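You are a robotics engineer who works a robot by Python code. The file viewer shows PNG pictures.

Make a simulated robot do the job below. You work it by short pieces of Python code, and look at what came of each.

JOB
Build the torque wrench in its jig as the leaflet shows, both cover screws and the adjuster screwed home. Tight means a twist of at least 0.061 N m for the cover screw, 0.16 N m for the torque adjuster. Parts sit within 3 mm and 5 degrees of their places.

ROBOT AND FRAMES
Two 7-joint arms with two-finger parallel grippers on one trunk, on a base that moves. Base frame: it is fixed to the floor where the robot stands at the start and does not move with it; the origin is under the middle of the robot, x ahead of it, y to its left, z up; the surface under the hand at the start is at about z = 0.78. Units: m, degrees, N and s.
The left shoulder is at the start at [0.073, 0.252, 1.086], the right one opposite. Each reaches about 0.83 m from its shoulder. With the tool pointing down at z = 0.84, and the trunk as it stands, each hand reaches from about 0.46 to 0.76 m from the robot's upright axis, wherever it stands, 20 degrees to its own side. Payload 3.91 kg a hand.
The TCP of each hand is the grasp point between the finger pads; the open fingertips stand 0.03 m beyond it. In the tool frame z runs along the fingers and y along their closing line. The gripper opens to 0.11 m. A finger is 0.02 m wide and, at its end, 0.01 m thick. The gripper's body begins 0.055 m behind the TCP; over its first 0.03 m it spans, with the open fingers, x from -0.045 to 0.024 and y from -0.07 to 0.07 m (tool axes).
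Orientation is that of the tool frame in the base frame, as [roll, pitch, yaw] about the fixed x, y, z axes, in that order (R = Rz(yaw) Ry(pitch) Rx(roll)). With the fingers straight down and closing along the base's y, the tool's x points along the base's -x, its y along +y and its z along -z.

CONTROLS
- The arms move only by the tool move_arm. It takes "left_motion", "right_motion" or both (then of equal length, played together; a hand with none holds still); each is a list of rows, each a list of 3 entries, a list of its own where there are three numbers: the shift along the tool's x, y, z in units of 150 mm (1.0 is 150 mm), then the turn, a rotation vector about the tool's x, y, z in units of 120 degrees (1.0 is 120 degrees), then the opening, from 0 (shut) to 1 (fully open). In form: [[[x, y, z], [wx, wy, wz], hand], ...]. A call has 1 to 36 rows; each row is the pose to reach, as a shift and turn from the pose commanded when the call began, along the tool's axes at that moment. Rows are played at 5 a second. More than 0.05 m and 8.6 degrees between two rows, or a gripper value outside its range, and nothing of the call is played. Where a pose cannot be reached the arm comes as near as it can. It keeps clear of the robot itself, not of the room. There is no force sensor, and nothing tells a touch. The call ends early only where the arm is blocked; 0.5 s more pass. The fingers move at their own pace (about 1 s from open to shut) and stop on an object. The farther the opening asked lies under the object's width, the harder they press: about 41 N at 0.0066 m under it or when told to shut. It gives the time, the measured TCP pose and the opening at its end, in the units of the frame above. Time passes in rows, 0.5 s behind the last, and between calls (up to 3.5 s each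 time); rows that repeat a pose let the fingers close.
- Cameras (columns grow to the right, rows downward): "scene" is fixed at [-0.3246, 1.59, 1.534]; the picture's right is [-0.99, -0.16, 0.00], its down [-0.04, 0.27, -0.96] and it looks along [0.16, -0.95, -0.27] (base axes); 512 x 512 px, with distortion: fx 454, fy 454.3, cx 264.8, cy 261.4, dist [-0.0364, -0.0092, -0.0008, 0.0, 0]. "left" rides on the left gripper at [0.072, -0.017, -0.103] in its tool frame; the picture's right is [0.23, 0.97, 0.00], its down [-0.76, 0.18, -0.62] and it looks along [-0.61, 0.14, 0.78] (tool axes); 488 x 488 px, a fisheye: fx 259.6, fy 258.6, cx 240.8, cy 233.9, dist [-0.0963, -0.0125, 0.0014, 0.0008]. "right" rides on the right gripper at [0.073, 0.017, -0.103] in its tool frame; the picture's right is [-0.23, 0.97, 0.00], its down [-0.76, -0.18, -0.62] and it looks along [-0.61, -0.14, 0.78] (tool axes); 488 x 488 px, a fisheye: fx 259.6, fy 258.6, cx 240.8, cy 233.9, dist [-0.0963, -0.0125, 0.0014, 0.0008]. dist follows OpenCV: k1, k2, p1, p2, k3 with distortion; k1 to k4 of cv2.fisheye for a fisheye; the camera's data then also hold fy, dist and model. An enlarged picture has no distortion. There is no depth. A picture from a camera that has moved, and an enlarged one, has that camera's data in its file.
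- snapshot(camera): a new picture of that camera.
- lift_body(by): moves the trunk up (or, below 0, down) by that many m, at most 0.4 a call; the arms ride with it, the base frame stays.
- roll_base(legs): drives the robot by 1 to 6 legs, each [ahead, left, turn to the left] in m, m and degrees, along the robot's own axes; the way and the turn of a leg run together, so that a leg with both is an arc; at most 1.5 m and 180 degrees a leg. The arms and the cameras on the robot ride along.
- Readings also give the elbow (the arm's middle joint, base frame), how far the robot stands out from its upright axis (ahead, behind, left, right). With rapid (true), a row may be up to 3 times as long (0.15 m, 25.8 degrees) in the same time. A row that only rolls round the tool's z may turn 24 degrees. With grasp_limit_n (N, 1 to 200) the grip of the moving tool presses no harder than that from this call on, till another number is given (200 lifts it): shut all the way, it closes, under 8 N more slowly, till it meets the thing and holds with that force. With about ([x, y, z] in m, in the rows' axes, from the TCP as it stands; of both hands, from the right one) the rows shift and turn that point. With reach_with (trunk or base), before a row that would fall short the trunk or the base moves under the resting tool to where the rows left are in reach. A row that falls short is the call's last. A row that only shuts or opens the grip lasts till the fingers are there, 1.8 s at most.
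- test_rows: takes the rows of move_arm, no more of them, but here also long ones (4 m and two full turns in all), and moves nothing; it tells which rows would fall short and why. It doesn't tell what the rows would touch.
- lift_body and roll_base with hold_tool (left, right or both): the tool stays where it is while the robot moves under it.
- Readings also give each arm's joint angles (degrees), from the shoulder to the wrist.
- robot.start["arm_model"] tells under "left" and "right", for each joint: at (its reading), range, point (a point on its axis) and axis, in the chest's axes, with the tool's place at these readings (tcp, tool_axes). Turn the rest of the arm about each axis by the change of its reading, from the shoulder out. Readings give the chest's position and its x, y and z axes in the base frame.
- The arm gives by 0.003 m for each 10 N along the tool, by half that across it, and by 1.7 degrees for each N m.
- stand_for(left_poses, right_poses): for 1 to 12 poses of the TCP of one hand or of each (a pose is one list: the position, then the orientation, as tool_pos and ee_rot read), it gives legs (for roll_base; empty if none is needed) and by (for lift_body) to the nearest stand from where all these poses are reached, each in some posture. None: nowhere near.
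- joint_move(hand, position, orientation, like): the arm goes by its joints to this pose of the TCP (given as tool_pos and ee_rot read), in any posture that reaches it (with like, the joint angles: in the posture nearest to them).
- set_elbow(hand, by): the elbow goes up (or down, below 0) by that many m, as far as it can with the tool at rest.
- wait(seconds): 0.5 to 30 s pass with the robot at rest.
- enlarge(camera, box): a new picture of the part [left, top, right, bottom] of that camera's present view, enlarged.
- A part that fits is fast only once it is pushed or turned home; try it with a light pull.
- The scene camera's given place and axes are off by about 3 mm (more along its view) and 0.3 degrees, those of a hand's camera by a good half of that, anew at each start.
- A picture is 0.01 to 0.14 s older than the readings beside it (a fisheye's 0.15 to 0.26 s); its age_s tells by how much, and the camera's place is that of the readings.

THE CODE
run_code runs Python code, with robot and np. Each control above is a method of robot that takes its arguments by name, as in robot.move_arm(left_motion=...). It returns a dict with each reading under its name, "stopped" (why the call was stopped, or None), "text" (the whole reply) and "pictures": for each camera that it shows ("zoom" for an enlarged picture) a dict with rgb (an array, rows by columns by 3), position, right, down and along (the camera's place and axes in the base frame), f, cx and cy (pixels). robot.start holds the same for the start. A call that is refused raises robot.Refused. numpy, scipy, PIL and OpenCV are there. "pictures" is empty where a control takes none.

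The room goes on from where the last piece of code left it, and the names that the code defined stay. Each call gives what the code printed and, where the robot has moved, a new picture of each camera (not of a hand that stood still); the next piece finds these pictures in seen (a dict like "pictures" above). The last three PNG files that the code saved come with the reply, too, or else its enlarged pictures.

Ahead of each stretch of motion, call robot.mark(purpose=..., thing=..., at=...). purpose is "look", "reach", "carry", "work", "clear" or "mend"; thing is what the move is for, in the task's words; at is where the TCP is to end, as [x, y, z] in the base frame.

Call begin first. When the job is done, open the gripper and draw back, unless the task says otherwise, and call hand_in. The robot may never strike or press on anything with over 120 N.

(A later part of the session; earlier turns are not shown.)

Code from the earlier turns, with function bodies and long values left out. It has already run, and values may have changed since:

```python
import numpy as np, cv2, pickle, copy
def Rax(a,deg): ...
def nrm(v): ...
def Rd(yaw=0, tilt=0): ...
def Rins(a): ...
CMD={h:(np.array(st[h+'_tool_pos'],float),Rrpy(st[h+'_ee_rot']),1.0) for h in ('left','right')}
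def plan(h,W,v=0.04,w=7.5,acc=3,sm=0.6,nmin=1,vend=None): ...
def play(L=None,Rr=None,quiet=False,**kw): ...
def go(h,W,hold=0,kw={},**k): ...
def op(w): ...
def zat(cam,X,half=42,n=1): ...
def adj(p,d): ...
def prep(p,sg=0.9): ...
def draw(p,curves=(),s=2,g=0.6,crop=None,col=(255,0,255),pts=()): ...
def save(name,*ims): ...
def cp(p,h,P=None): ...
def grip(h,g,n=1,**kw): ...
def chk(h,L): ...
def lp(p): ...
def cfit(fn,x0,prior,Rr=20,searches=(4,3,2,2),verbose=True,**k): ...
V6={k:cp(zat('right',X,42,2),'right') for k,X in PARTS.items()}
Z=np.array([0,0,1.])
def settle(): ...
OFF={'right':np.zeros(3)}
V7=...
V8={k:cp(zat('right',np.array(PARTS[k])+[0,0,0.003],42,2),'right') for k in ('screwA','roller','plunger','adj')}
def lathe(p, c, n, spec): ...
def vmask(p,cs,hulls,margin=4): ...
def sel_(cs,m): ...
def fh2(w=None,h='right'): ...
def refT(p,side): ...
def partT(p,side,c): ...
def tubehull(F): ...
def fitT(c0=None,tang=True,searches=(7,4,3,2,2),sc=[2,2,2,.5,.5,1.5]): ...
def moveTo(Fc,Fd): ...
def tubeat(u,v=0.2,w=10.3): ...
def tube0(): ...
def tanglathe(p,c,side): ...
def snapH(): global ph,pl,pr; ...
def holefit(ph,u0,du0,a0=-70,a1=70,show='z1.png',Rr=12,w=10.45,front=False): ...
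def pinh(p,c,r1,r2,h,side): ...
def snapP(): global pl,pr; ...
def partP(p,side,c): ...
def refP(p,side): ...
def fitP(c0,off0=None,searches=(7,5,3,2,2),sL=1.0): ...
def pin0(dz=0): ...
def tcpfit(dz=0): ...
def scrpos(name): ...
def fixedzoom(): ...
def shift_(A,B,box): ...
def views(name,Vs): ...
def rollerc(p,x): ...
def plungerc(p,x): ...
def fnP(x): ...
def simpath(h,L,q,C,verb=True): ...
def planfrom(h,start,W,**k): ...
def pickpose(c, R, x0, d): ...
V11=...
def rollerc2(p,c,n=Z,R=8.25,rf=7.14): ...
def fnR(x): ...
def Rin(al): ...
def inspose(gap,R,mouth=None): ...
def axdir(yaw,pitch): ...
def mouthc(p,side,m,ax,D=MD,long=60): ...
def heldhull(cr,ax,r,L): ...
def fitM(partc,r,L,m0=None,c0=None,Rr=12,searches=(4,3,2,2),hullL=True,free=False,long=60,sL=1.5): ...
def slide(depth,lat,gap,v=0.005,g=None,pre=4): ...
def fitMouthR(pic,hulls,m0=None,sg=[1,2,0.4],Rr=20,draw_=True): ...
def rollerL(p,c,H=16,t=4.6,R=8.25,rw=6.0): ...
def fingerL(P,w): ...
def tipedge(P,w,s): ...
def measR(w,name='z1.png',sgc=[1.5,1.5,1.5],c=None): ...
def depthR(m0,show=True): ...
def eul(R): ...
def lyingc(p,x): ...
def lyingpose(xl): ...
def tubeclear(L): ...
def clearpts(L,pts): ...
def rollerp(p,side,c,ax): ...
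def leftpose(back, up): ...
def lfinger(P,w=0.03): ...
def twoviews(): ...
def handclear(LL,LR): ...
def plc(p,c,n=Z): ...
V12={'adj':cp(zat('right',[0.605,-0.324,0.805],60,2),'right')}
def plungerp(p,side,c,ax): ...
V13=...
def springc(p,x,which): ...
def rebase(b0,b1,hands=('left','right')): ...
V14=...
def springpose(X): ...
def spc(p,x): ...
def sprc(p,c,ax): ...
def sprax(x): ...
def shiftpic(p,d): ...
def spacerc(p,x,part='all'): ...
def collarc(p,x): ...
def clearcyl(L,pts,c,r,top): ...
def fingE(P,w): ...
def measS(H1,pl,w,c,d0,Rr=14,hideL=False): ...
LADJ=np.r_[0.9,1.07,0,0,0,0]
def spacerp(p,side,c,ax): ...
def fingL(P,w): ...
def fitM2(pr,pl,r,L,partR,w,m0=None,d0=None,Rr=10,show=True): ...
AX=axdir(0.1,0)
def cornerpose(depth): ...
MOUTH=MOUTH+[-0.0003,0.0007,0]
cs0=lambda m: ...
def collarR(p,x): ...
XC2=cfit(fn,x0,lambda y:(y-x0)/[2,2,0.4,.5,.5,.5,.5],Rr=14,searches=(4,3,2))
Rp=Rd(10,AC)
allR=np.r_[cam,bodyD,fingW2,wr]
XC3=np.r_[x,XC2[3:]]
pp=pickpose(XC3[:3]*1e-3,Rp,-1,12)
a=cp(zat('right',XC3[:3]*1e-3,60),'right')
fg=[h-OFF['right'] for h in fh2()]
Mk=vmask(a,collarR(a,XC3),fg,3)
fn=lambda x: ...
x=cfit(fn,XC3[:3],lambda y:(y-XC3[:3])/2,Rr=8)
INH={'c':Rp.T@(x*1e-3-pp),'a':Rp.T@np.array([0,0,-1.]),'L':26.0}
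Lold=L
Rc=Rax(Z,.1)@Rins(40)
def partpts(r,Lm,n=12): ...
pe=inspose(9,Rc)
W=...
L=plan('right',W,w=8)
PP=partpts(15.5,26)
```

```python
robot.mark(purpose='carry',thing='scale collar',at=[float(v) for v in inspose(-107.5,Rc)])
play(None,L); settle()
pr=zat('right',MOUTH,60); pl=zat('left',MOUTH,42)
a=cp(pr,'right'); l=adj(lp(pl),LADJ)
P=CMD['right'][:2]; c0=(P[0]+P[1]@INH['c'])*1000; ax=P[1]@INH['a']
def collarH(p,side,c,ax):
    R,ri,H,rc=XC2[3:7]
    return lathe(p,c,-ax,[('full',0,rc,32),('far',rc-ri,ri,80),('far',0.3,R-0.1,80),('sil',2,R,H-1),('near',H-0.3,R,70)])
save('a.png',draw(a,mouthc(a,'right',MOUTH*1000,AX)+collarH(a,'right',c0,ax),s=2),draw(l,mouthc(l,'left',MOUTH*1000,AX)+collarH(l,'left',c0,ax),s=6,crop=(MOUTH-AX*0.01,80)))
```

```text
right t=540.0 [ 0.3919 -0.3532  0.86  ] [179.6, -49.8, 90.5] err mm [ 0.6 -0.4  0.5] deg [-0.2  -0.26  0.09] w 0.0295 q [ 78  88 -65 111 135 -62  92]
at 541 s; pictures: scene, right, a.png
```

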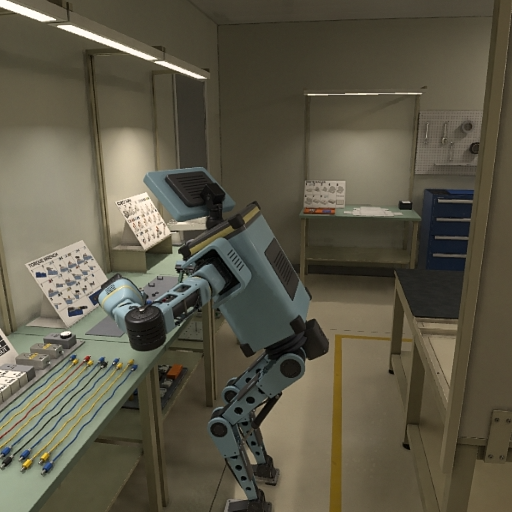

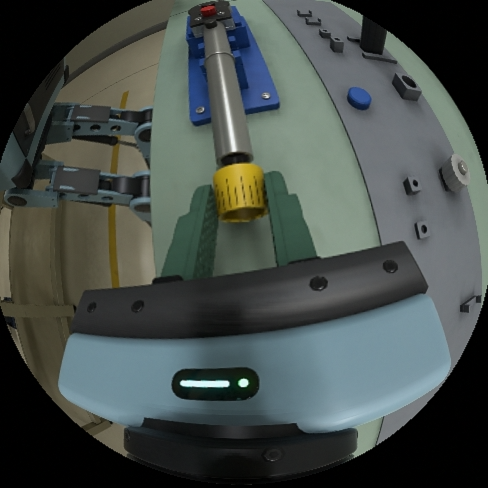

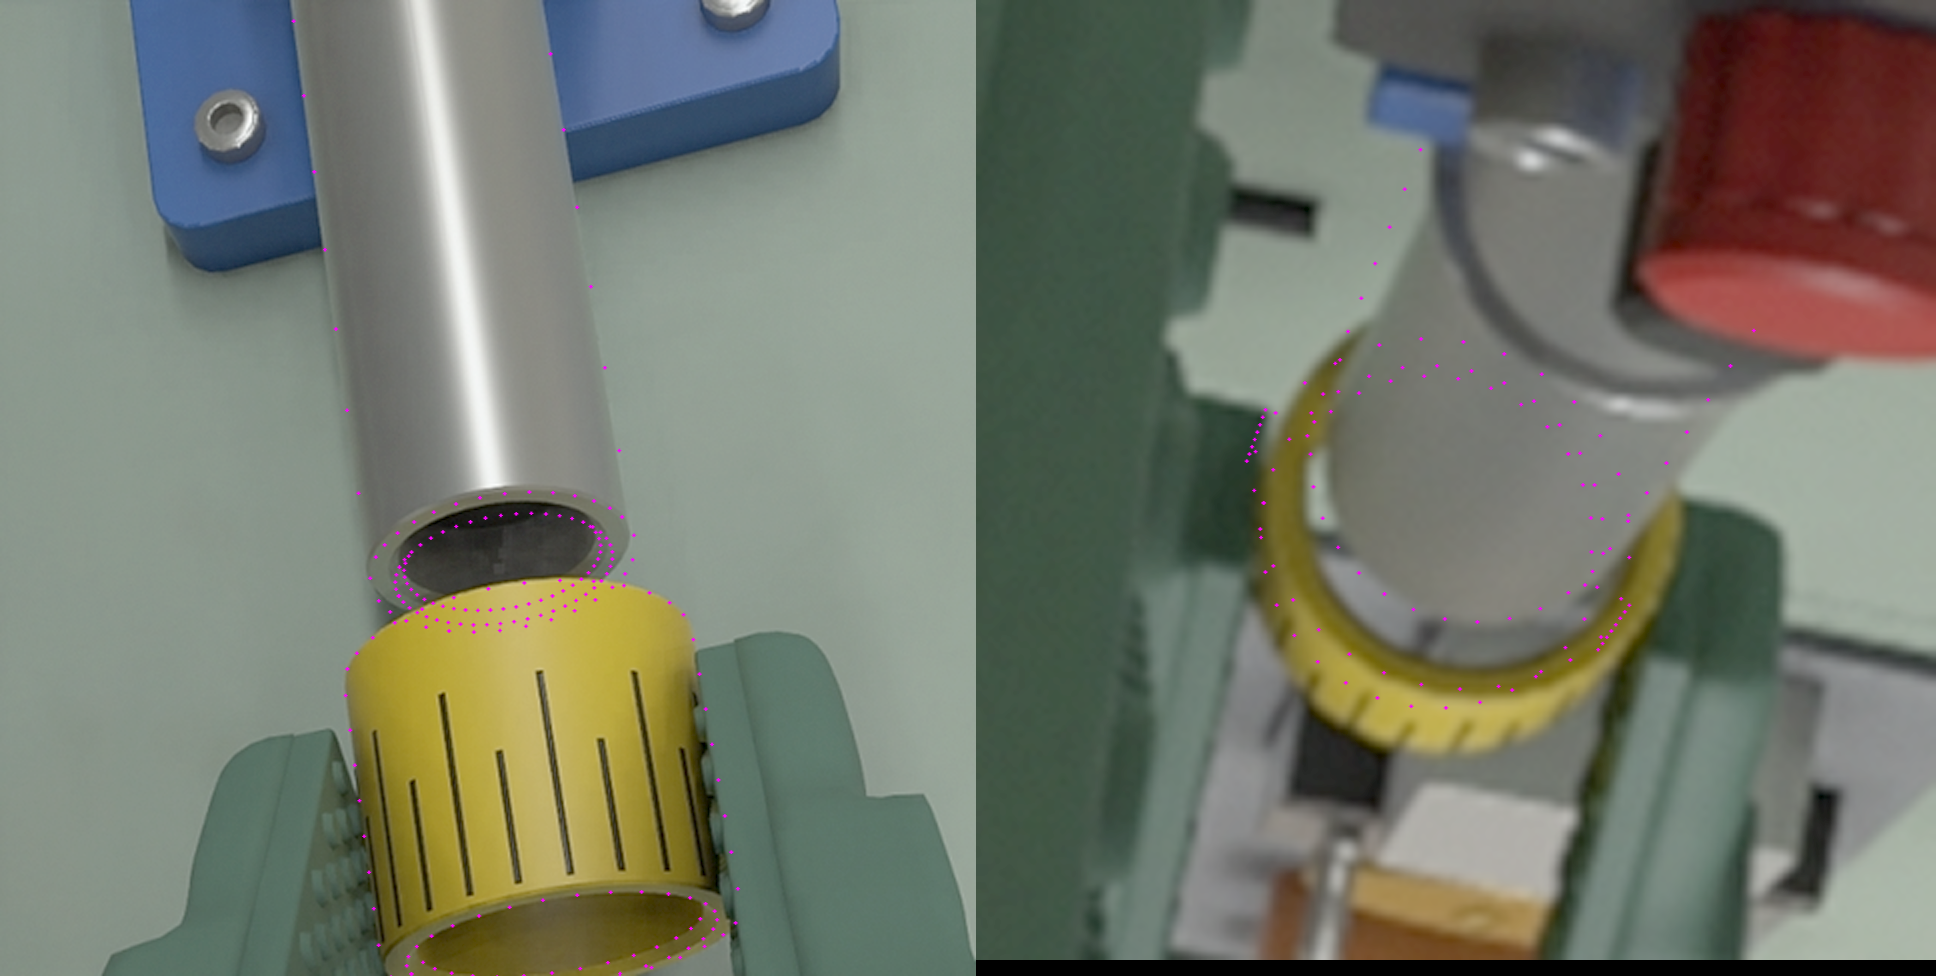

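```python
pr=zat('right',MOUTH-AX*0.005,66,n=2); pl=zat('left',MOUTH,41,n=4)
def fitO(pr,pl,R,ri,rc,H,partR,m0=None,d0=None,Rr=10,leftspec=None,ring=True):
    P=CMD['right'][:2]; a=cp(pr,'right'); a['_g']=prep(pr); l0=lp(pl); l0['_g']=prep(pl)
    c0=(P[0]+P[1]@INH['c'])*1000; ax=P[1]@INH['a']; m0=MOUTH*1000 if m0 is None else m0; d0=LADJ[:2] if d0 is None else d0
    fg=[h-OFF['right'] for h in fh2()]
    M1=vmask(a,mouthc(a,'right',m0,AX,long=60),fg+heldhull(c0,ax,R,H),8); M2=vmask(a,partR(a,'right',c0,ax),fg,2)
    ls=leftspec or [('near',rc-ri,ri,0)]
    def fn(x):
        at=axdir(*x[3:5]); l=adj(l0,np.r_[x[8:10],0,0,0,0])
        return [(a,sel_(mouthc(a,'right',x[:3],at,long=60),M1)),(a,sel_(partR(a,'right',x[5:8],ax),M2)),(l,lathe(l,x[:3],-at,[('near',0.7,11.93,75),('sil',2,11.93,30)])),(l,lathe(l,x[5:8],-ax,ls))]
    x0=np.r_[m0,0.2,0,c0,d0]
    x=cfit(fn,x0,lambda y:np.r_[(y-x0)[:5]/[2,2,2,.5,.5],P[1].T@(y-x0)[5:8]/[.3,.2,.3],(y-x0)[8:]/2],Rr=Rr,searches=(3,2,2),verbose=False); o=fn(x)
    save('z1.png',draw(a,o[0][1]+o[1][1],s=2),draw(o[2][0],o[2][1]+o[3][1],s=6,crop=(x[:3]*1e-3-AX*0.01,80)))
    at=axdir(*x[3:5]); d=x[:3]-(x[5:8]+ax*H); gap=d@at; lat=d-at*gap
    print('mouth',x[:3].round(2),x[3:5].round(2),'inhand',(P[1].T@(x[5:8]-P[0]*1000)).round(2),'dL',x[8:].round(2),'gap %.2f'%gap,'lat',lat.round(2)); return x,gap,lat
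R_,ri_,H_,rc_=XC2[3:7]
xx,gap,lat=fitO(pr,pl,R_,ri_,rc_,H_,collarH,leftspec=[('near',0.3,R_,55),('near',H_-0.3,R_-0.1,80),('near',H_-1,ri_,75)])
```

```text
mouth [ 391.09 -308.69  841.39] [-0.06 -0.1 ] inhand [-9.61  0.01 19.99] dL [2.79 0.92] gap 9.03 lat [-0.17  0.    2.09]
at 541 s; pictures: z1.png
```

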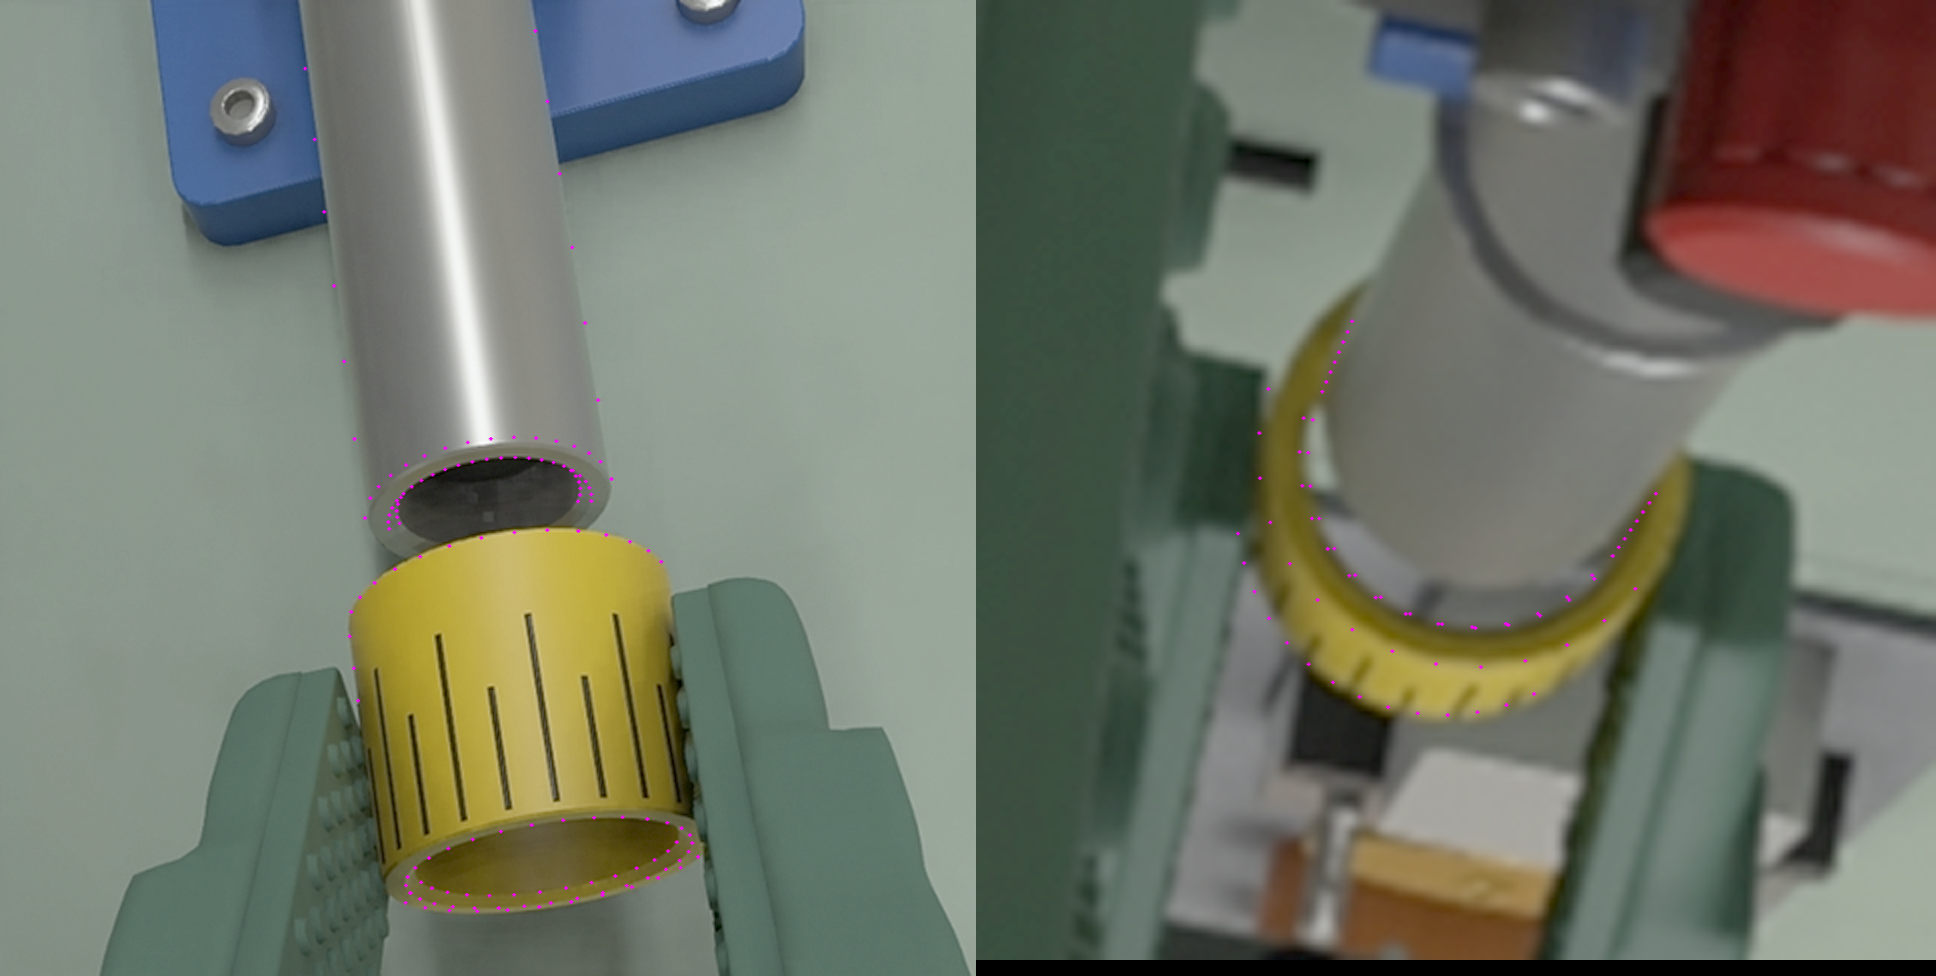

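```python
xx,gap,lat=fitO(pr,pl,R_,ri_,rc_,H_,collarH,m0=MOUTH*1000+[-0.3,1.0,0],d0=[2.8,0.92],Rr=2,leftspec=[('near',0.3,R_,55),('near',H_-0.3,R_-0.1,80),('near',H_-1,ri_,75)])
```

```text
mouth [ 390.83 -307.08  838.75] [-0.17  0.26] inhand [-9.56 -0.02 19.92] dL [2.12 0.9 ] gap 10.66 lat [-0.42  0.   -0.69]
at 541 s; pictures: z1.png
```

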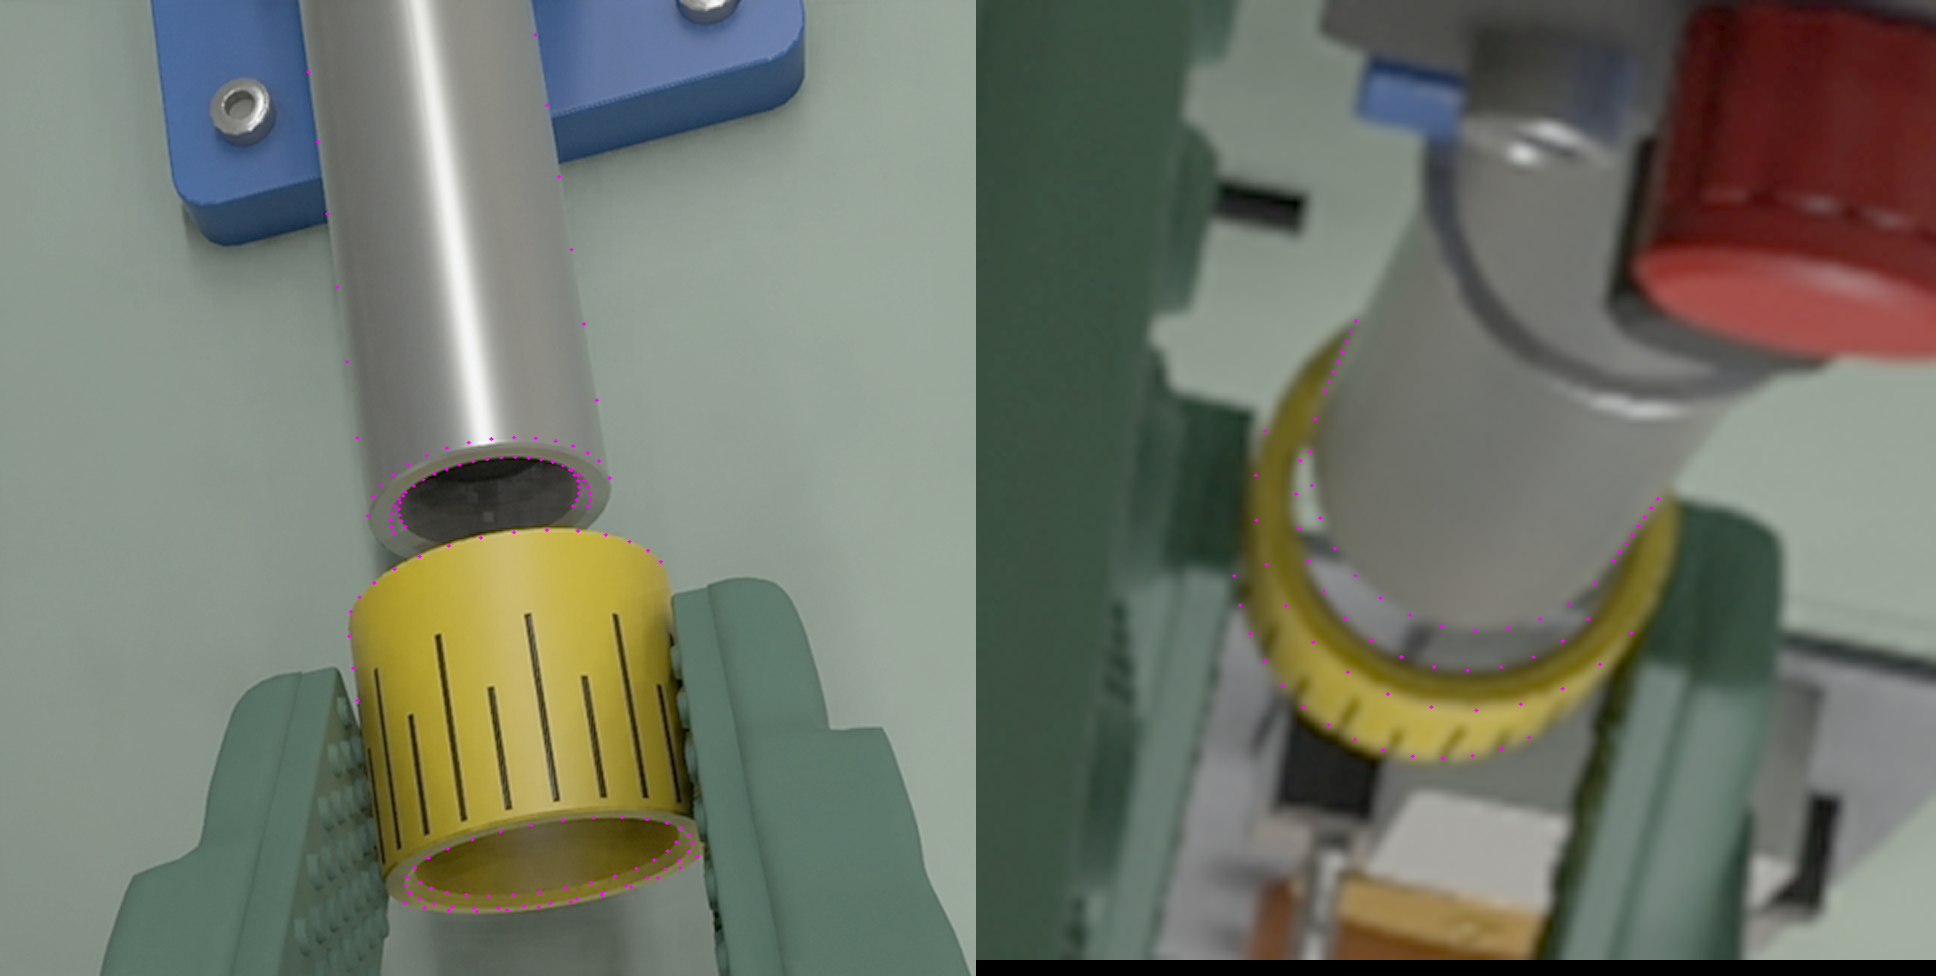

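```python
pl0=pl; MOUTHc=xx[:3]*1e-3; p_start=CMD['right'][0].copy(); gap0=gap
slide(30,lat*[1,1,0.9],gap,v=0.006,pre=6)
pr=zat('right',MOUTH+AX*0.02,80); pl=zat('left',MOUTH,41,n=2)
a=cp(pr,'right'); l=adj(lp(pl),np.r_[xx[8:10],0,0,0,0]); l_0=adj(lp(pl0),np.r_[xx[8:10],0,0,0,0])
P=CMD['right'][:2]; c0=(P[0]+P[1]@INH['c'])*1000; ax=P[1]@INH['a']
ringc=lambda p,m:lathe(p,m+AX*107.5,-AX,[('near',0,13.75,80),('near',0,11.93,80)])
save('a.png',draw(a,mouthc(a,'right',xx[:3],AX,long=100)+collarH(a,'right',c0,ax)+ringc(a,xx[:3]),s=2),draw(l,ringc(l,xx[:3]),s=3,crop=(MOUTH+AX*0.02,80)),draw(l_0,ringc(l_0,xx[:3]),s=3,crop=(MOUTH+AX*0.02,80)))
```

```text
right t=542.9 [ 0.3909 -0.3118  0.8568] [179.5, -49.7, 90.5] err mm [ 0.1  0.4 -2.1] deg [-0.3  -0.32  0.02] w 0.0295 q [ 78  85 -64 116 130 -57  99]
at 543 s; pictures: scene, right, a.png
```

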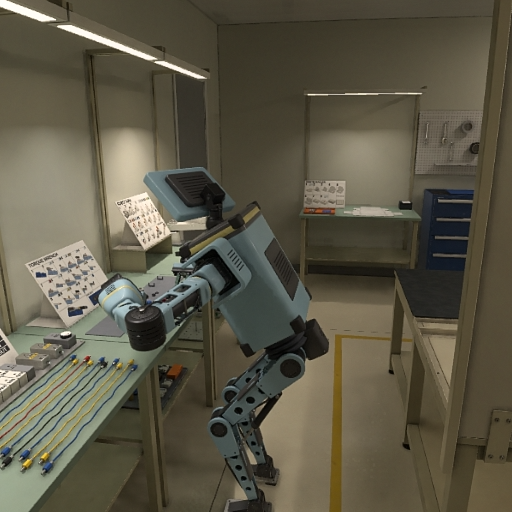

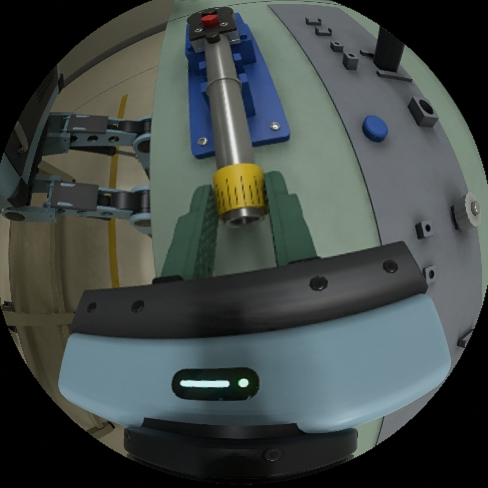

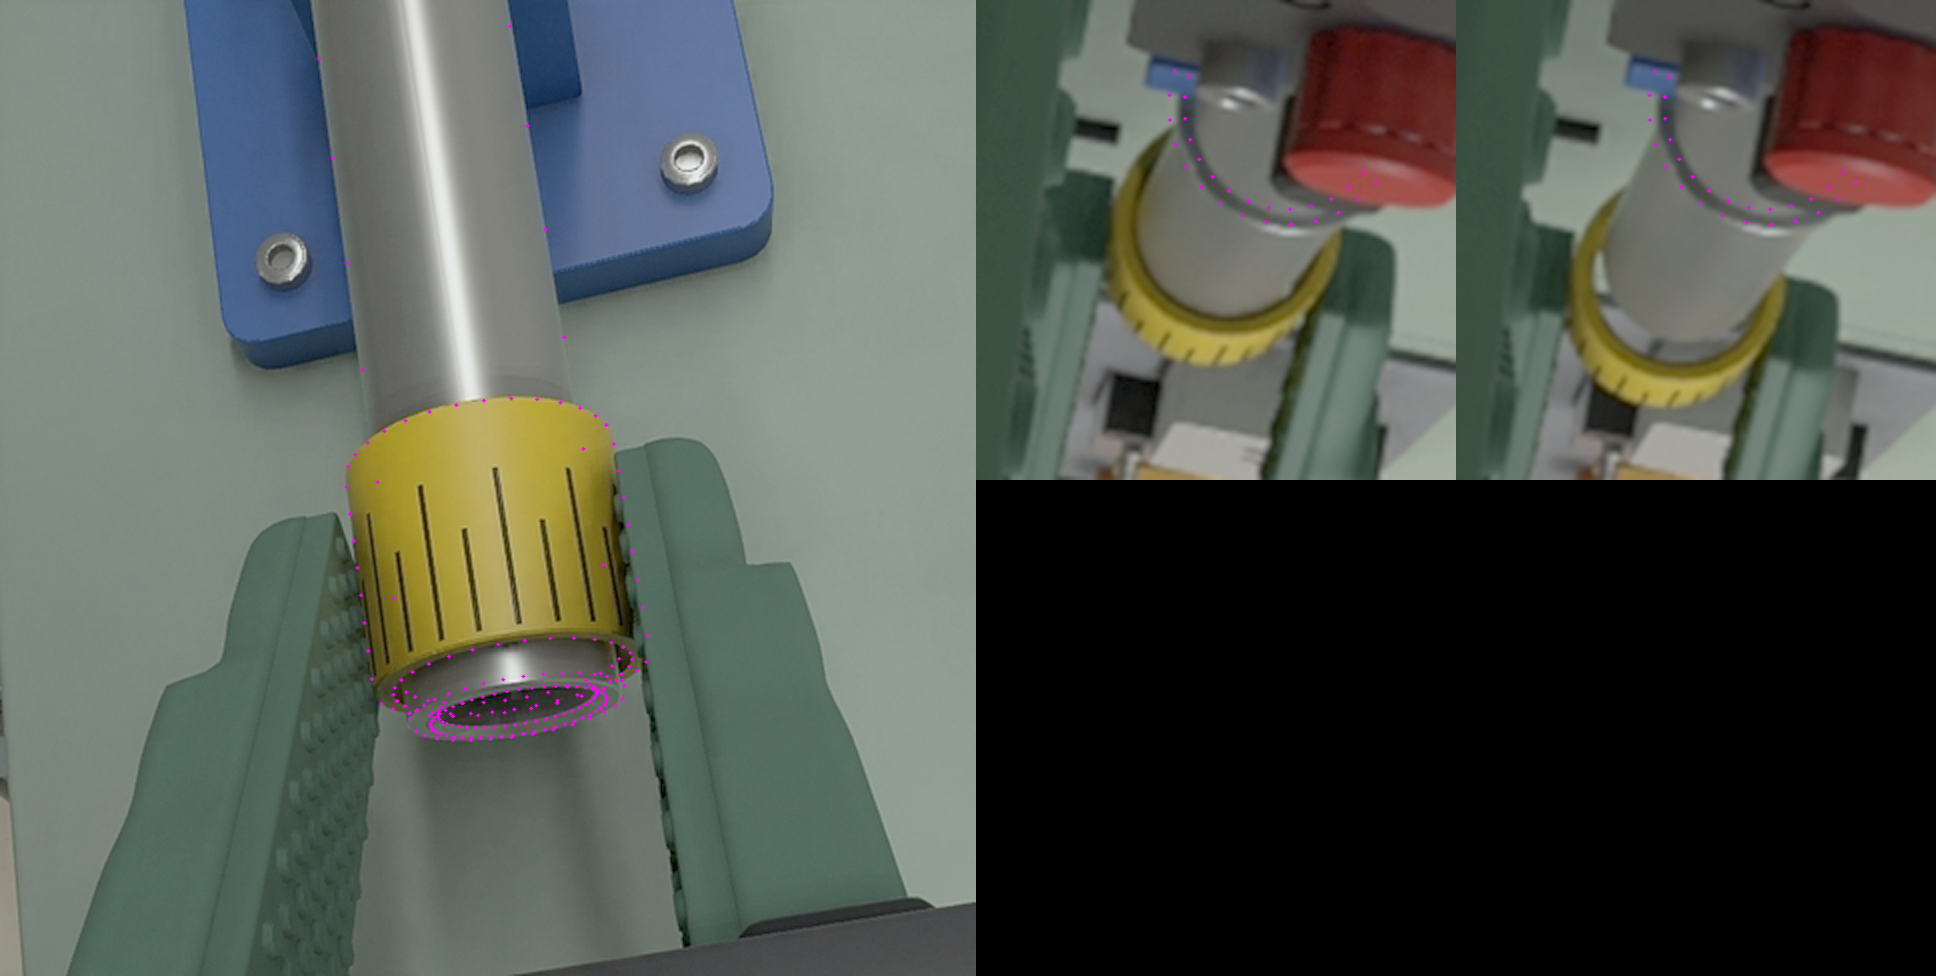

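```python
p,R,g=CMD['right']
L=plan('right',[(p+AX*0.071+[0,0,0.0002],R,None,0.012)]); print(chk('right',L))
play(None,L); settle()
pr=zat('right',MOUTH+AX*0.1,66); pl=zat('left',MOUTH,41,n=2)
a=cp(pr,'right'); l=adj(lp(pl),np.r_[xx[8:10],0,0,0,0])
P=CMD['right'][:2]; c0=(P[0]+P[1]@INH['c'])*1000; ax=P[1]@INH['a']
save('a.png',draw(a,collarH(a,'right',c0,ax)+ringc(a,xx[:3]),s=2),draw(l,ringc(l,xx[:3]),s=6,crop=(MOUTH+AX*0.05,80)))
```

```text
every row is in reach
right t=545.5 [ 0.39   -0.2412  0.8585] [179.6, -49.8, 90.5] err mm [-0.7 -0.  -0.6] deg [-0.2  -0.26  0.09] w 0.0295 q [ 84  78 -70 123 120 -51 114]
at 546 s; pictures: scene, right, a.png
```

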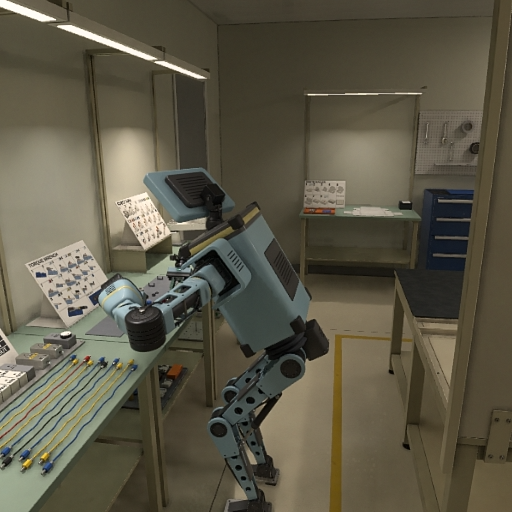

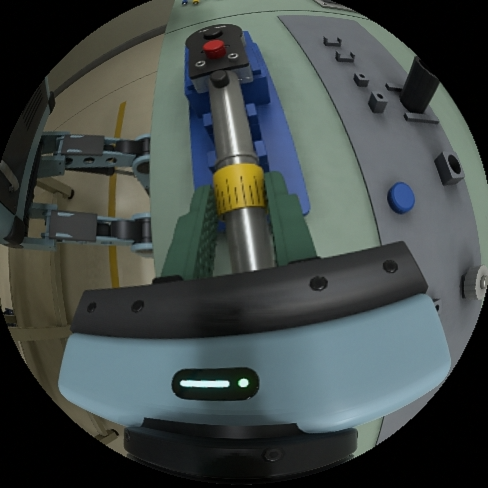

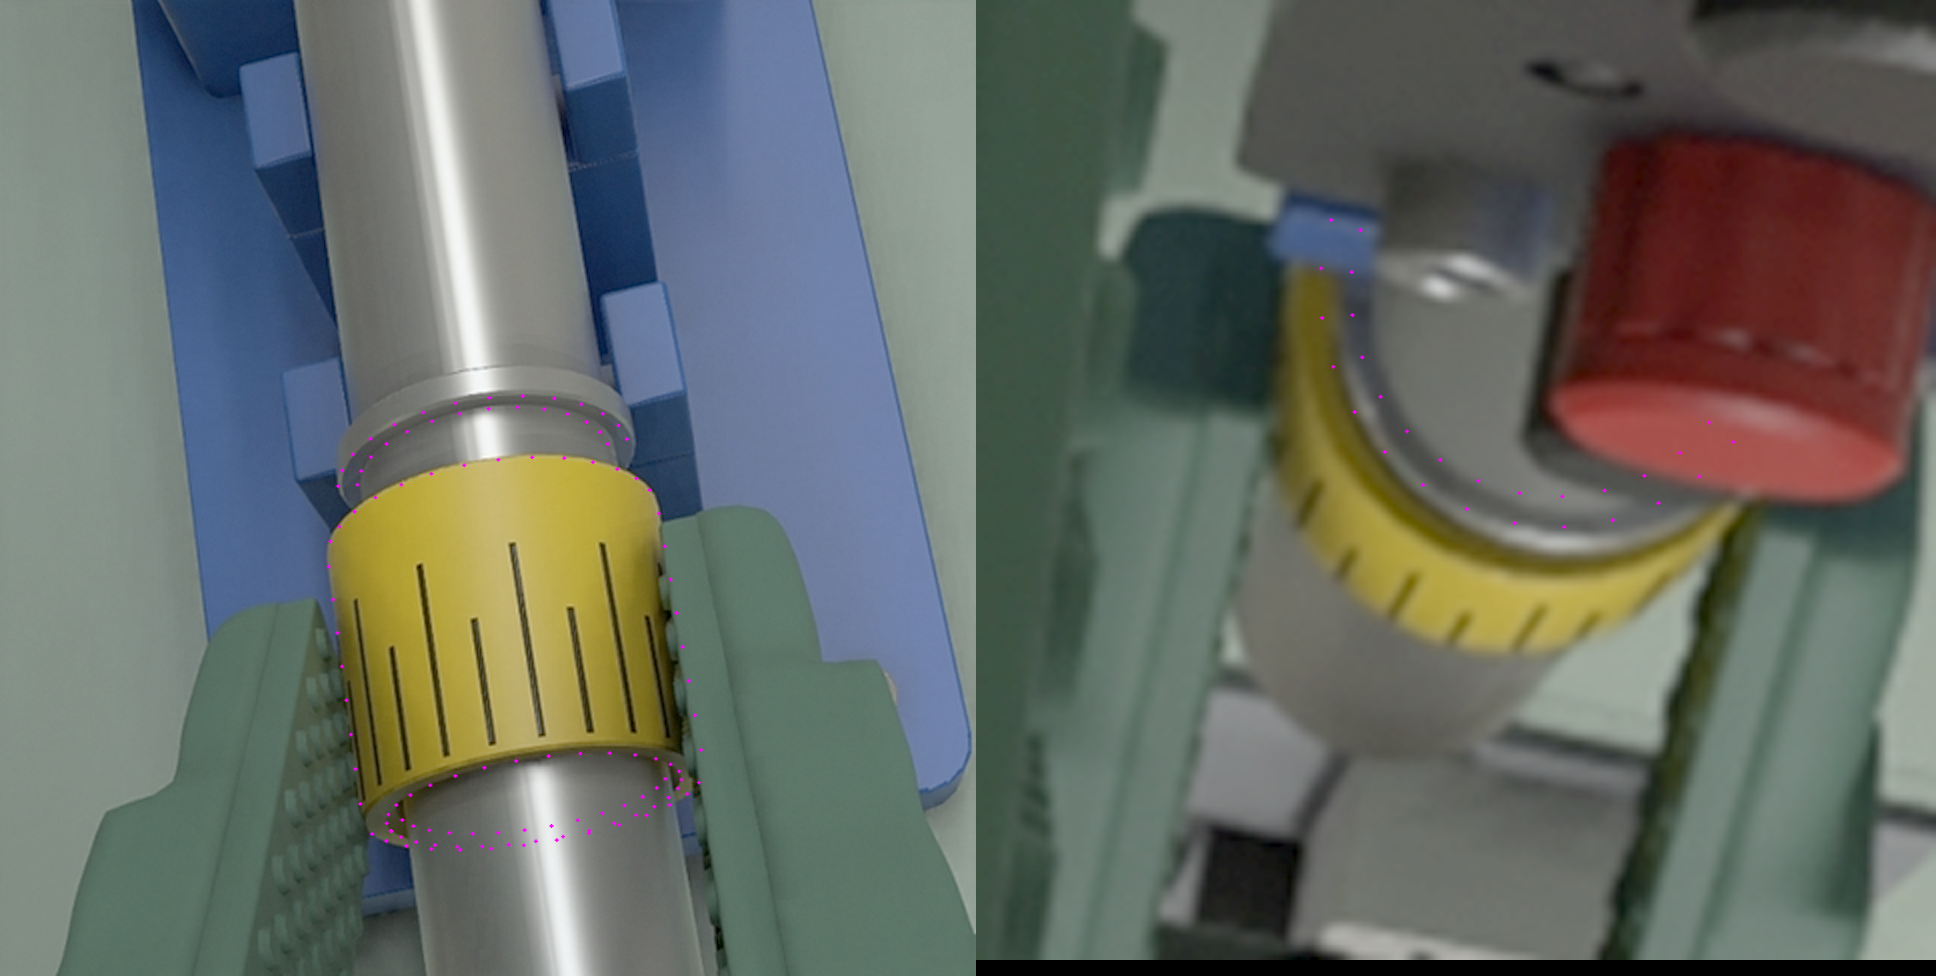

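```python
p,R,g=CMD['right']; pC=p+AX*0.0068
robot.mark(purpose='work',thing='scale collar',at=[float(v) for v in pC])
go('right',[(pC,R,None,0.004),(pC+AX*0.0038-[0,0,0.0009],R,None,0.002)],sm=0.2); settle()
pr=zat('right',MOUTH+AX*0.1,66); pl=zat('left',MOUTH,41,n=2)
a=cp(pr,'right'); l=adj(lp(pl),np.r_[xx[8:10],0,0,0,0])
P=CMD['right'][:2]; c0=(P[0]+P[1]@INH['c'])*1000; ax=P[1]@INH['a']
save('a.png',draw(a,collarH(a,'right',c0,ax)+ringc(a,xx[:3]),s=2),draw(l,ringc(l,xx[:3]),s=6,crop=(MOUTH+AX*0.05,80)))
```

```text
right t=547.4 [ 0.3901 -0.2356  0.858 ] [179.5, -49.6, 90.6] err mm [-0.6 -5.  -0.2] deg [-0.4  -0.33  0.12] w 0.0295 q [ 84  77 -70 124 118 -50 116]
at 548 s; pictures: scene, right, a.png
```

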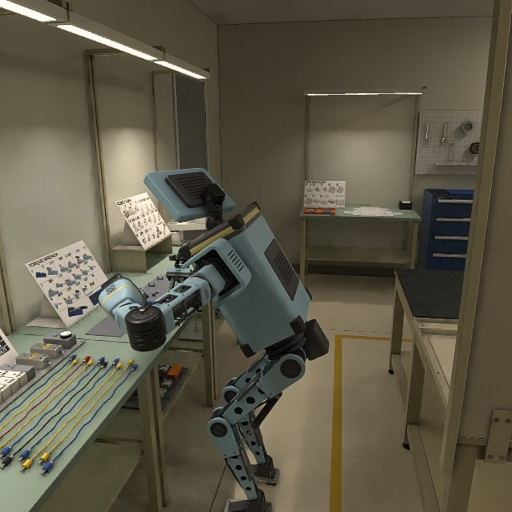

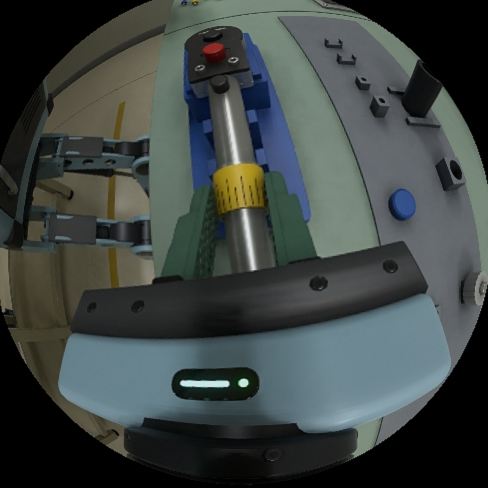

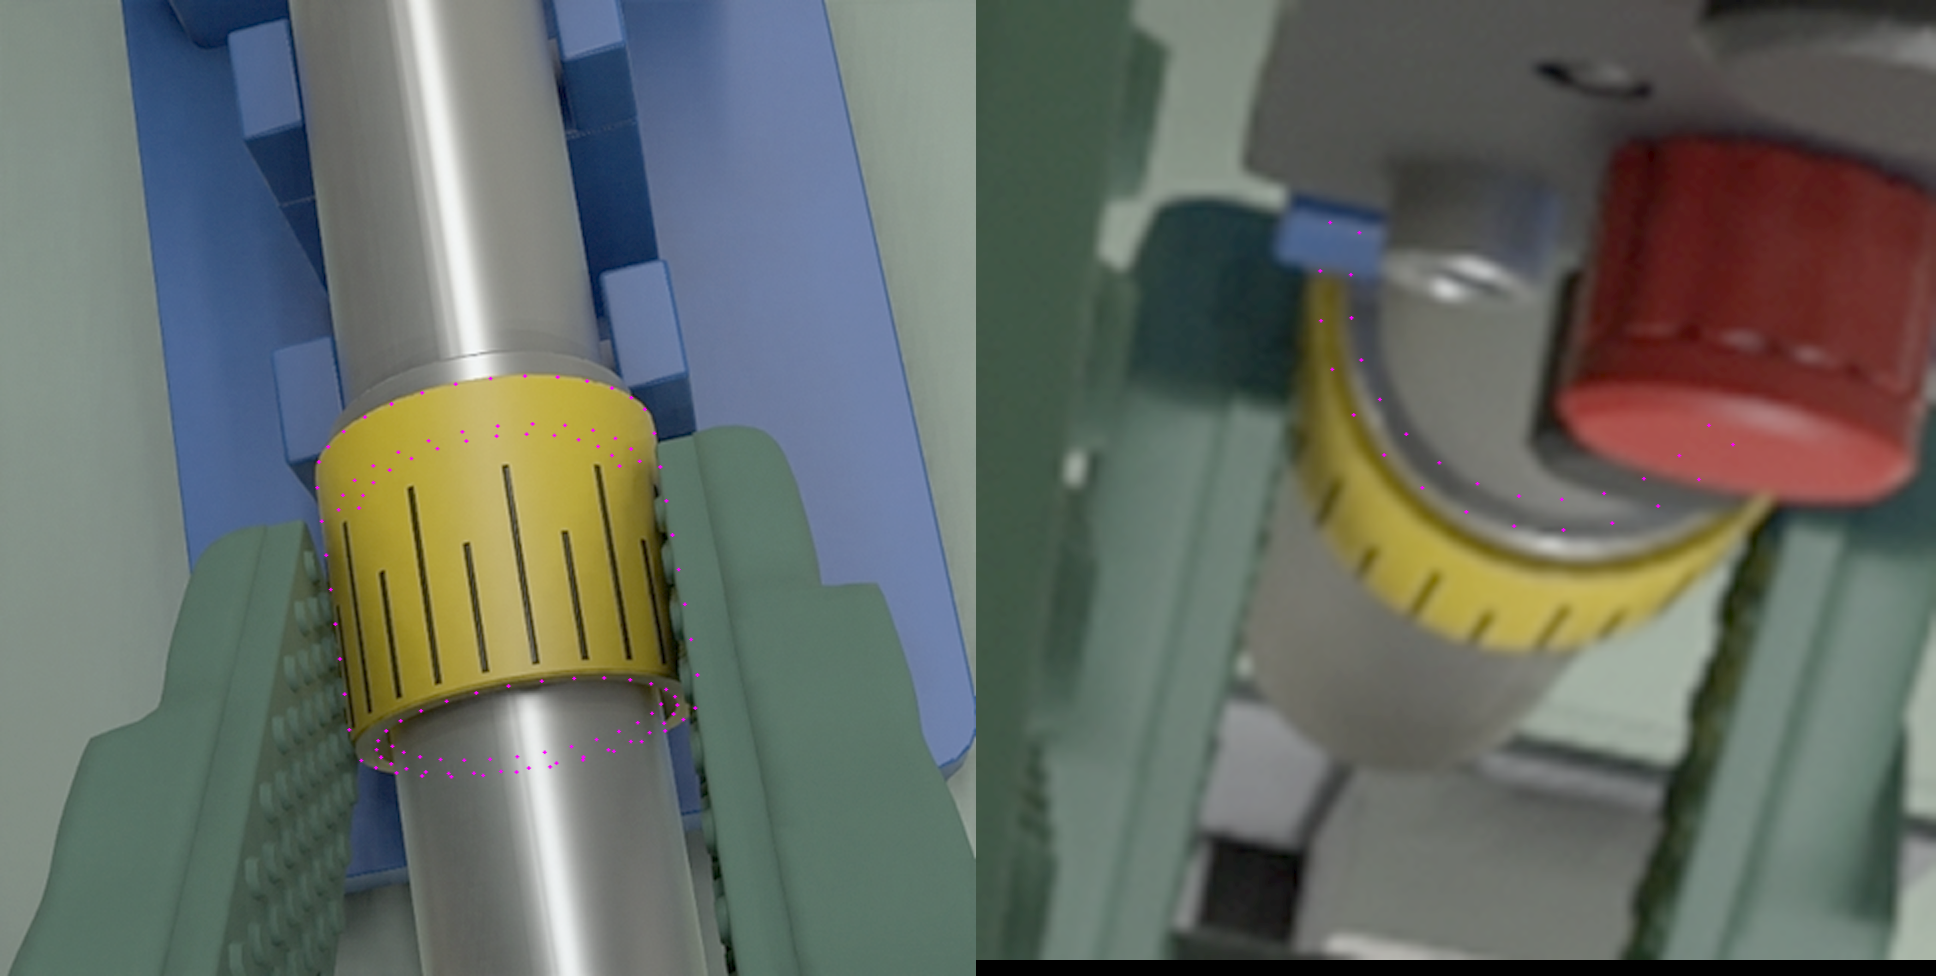

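```python
import glob,os
print(sorted(glob.glob('*.png'),key=os.path.getmtime))
def ispic(v): return isinstance(v,dict) and 'rgb' in v
for k,v in list(globals().items()):
    if isinstance(v,dict) and not ispic(v) and any(ispic(u) for u in v.values()): print(k,list(v.keys()))
    elif isinstance(v,list) and v and ispic(v[0]): print(k,'list',len(v))
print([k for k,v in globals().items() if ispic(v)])
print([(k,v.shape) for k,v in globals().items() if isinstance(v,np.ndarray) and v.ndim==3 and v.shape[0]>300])
```

```text
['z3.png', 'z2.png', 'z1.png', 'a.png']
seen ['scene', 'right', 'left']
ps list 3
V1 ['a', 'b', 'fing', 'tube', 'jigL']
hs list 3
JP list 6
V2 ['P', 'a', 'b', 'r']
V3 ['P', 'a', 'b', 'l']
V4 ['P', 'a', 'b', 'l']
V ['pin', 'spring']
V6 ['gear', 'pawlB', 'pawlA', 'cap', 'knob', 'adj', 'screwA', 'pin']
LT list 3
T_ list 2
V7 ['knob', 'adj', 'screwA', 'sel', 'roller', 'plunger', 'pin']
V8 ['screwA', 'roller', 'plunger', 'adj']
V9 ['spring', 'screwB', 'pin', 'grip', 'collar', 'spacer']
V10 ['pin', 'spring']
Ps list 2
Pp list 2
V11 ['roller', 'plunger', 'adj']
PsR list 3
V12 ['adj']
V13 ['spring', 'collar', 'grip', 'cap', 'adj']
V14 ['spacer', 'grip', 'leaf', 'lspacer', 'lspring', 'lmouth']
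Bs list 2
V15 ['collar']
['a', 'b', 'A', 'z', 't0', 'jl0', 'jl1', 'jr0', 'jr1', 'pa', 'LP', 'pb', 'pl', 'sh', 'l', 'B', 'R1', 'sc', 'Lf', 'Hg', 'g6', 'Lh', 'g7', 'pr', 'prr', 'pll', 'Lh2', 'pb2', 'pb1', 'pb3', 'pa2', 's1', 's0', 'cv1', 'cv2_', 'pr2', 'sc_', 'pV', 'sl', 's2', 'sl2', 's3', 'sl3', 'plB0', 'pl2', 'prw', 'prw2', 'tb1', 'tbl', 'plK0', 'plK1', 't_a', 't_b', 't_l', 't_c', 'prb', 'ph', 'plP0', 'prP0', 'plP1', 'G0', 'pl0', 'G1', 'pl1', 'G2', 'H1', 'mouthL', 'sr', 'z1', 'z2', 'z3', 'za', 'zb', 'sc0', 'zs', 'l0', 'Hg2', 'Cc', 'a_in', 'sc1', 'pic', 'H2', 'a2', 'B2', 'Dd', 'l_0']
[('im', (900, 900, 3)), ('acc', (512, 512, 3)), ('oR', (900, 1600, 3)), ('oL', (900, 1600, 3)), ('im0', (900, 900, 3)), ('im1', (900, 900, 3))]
at 548 s; pictures: none, as the robot has not moved
```

```python
save('z1.png',draw(V14['leaf'],s=2),draw(V14['grip'],s=1),draw(V13['grip'],s=1))
save('z2.png',*[draw(V_[k],s=1) for V_,k in ((V6,'adj'),(V7,'adj'),(V8,'adj'),(V11,'adj'))])
save('z3.png',*[draw(V_[k],s=1) for V_,k in ((V12,'adj'),(V13,'adj'),(V6,'cap'),(V13,'cap'))])
```

```text
at 548 s; pictures: z1.png, z2.png, z3.png
```

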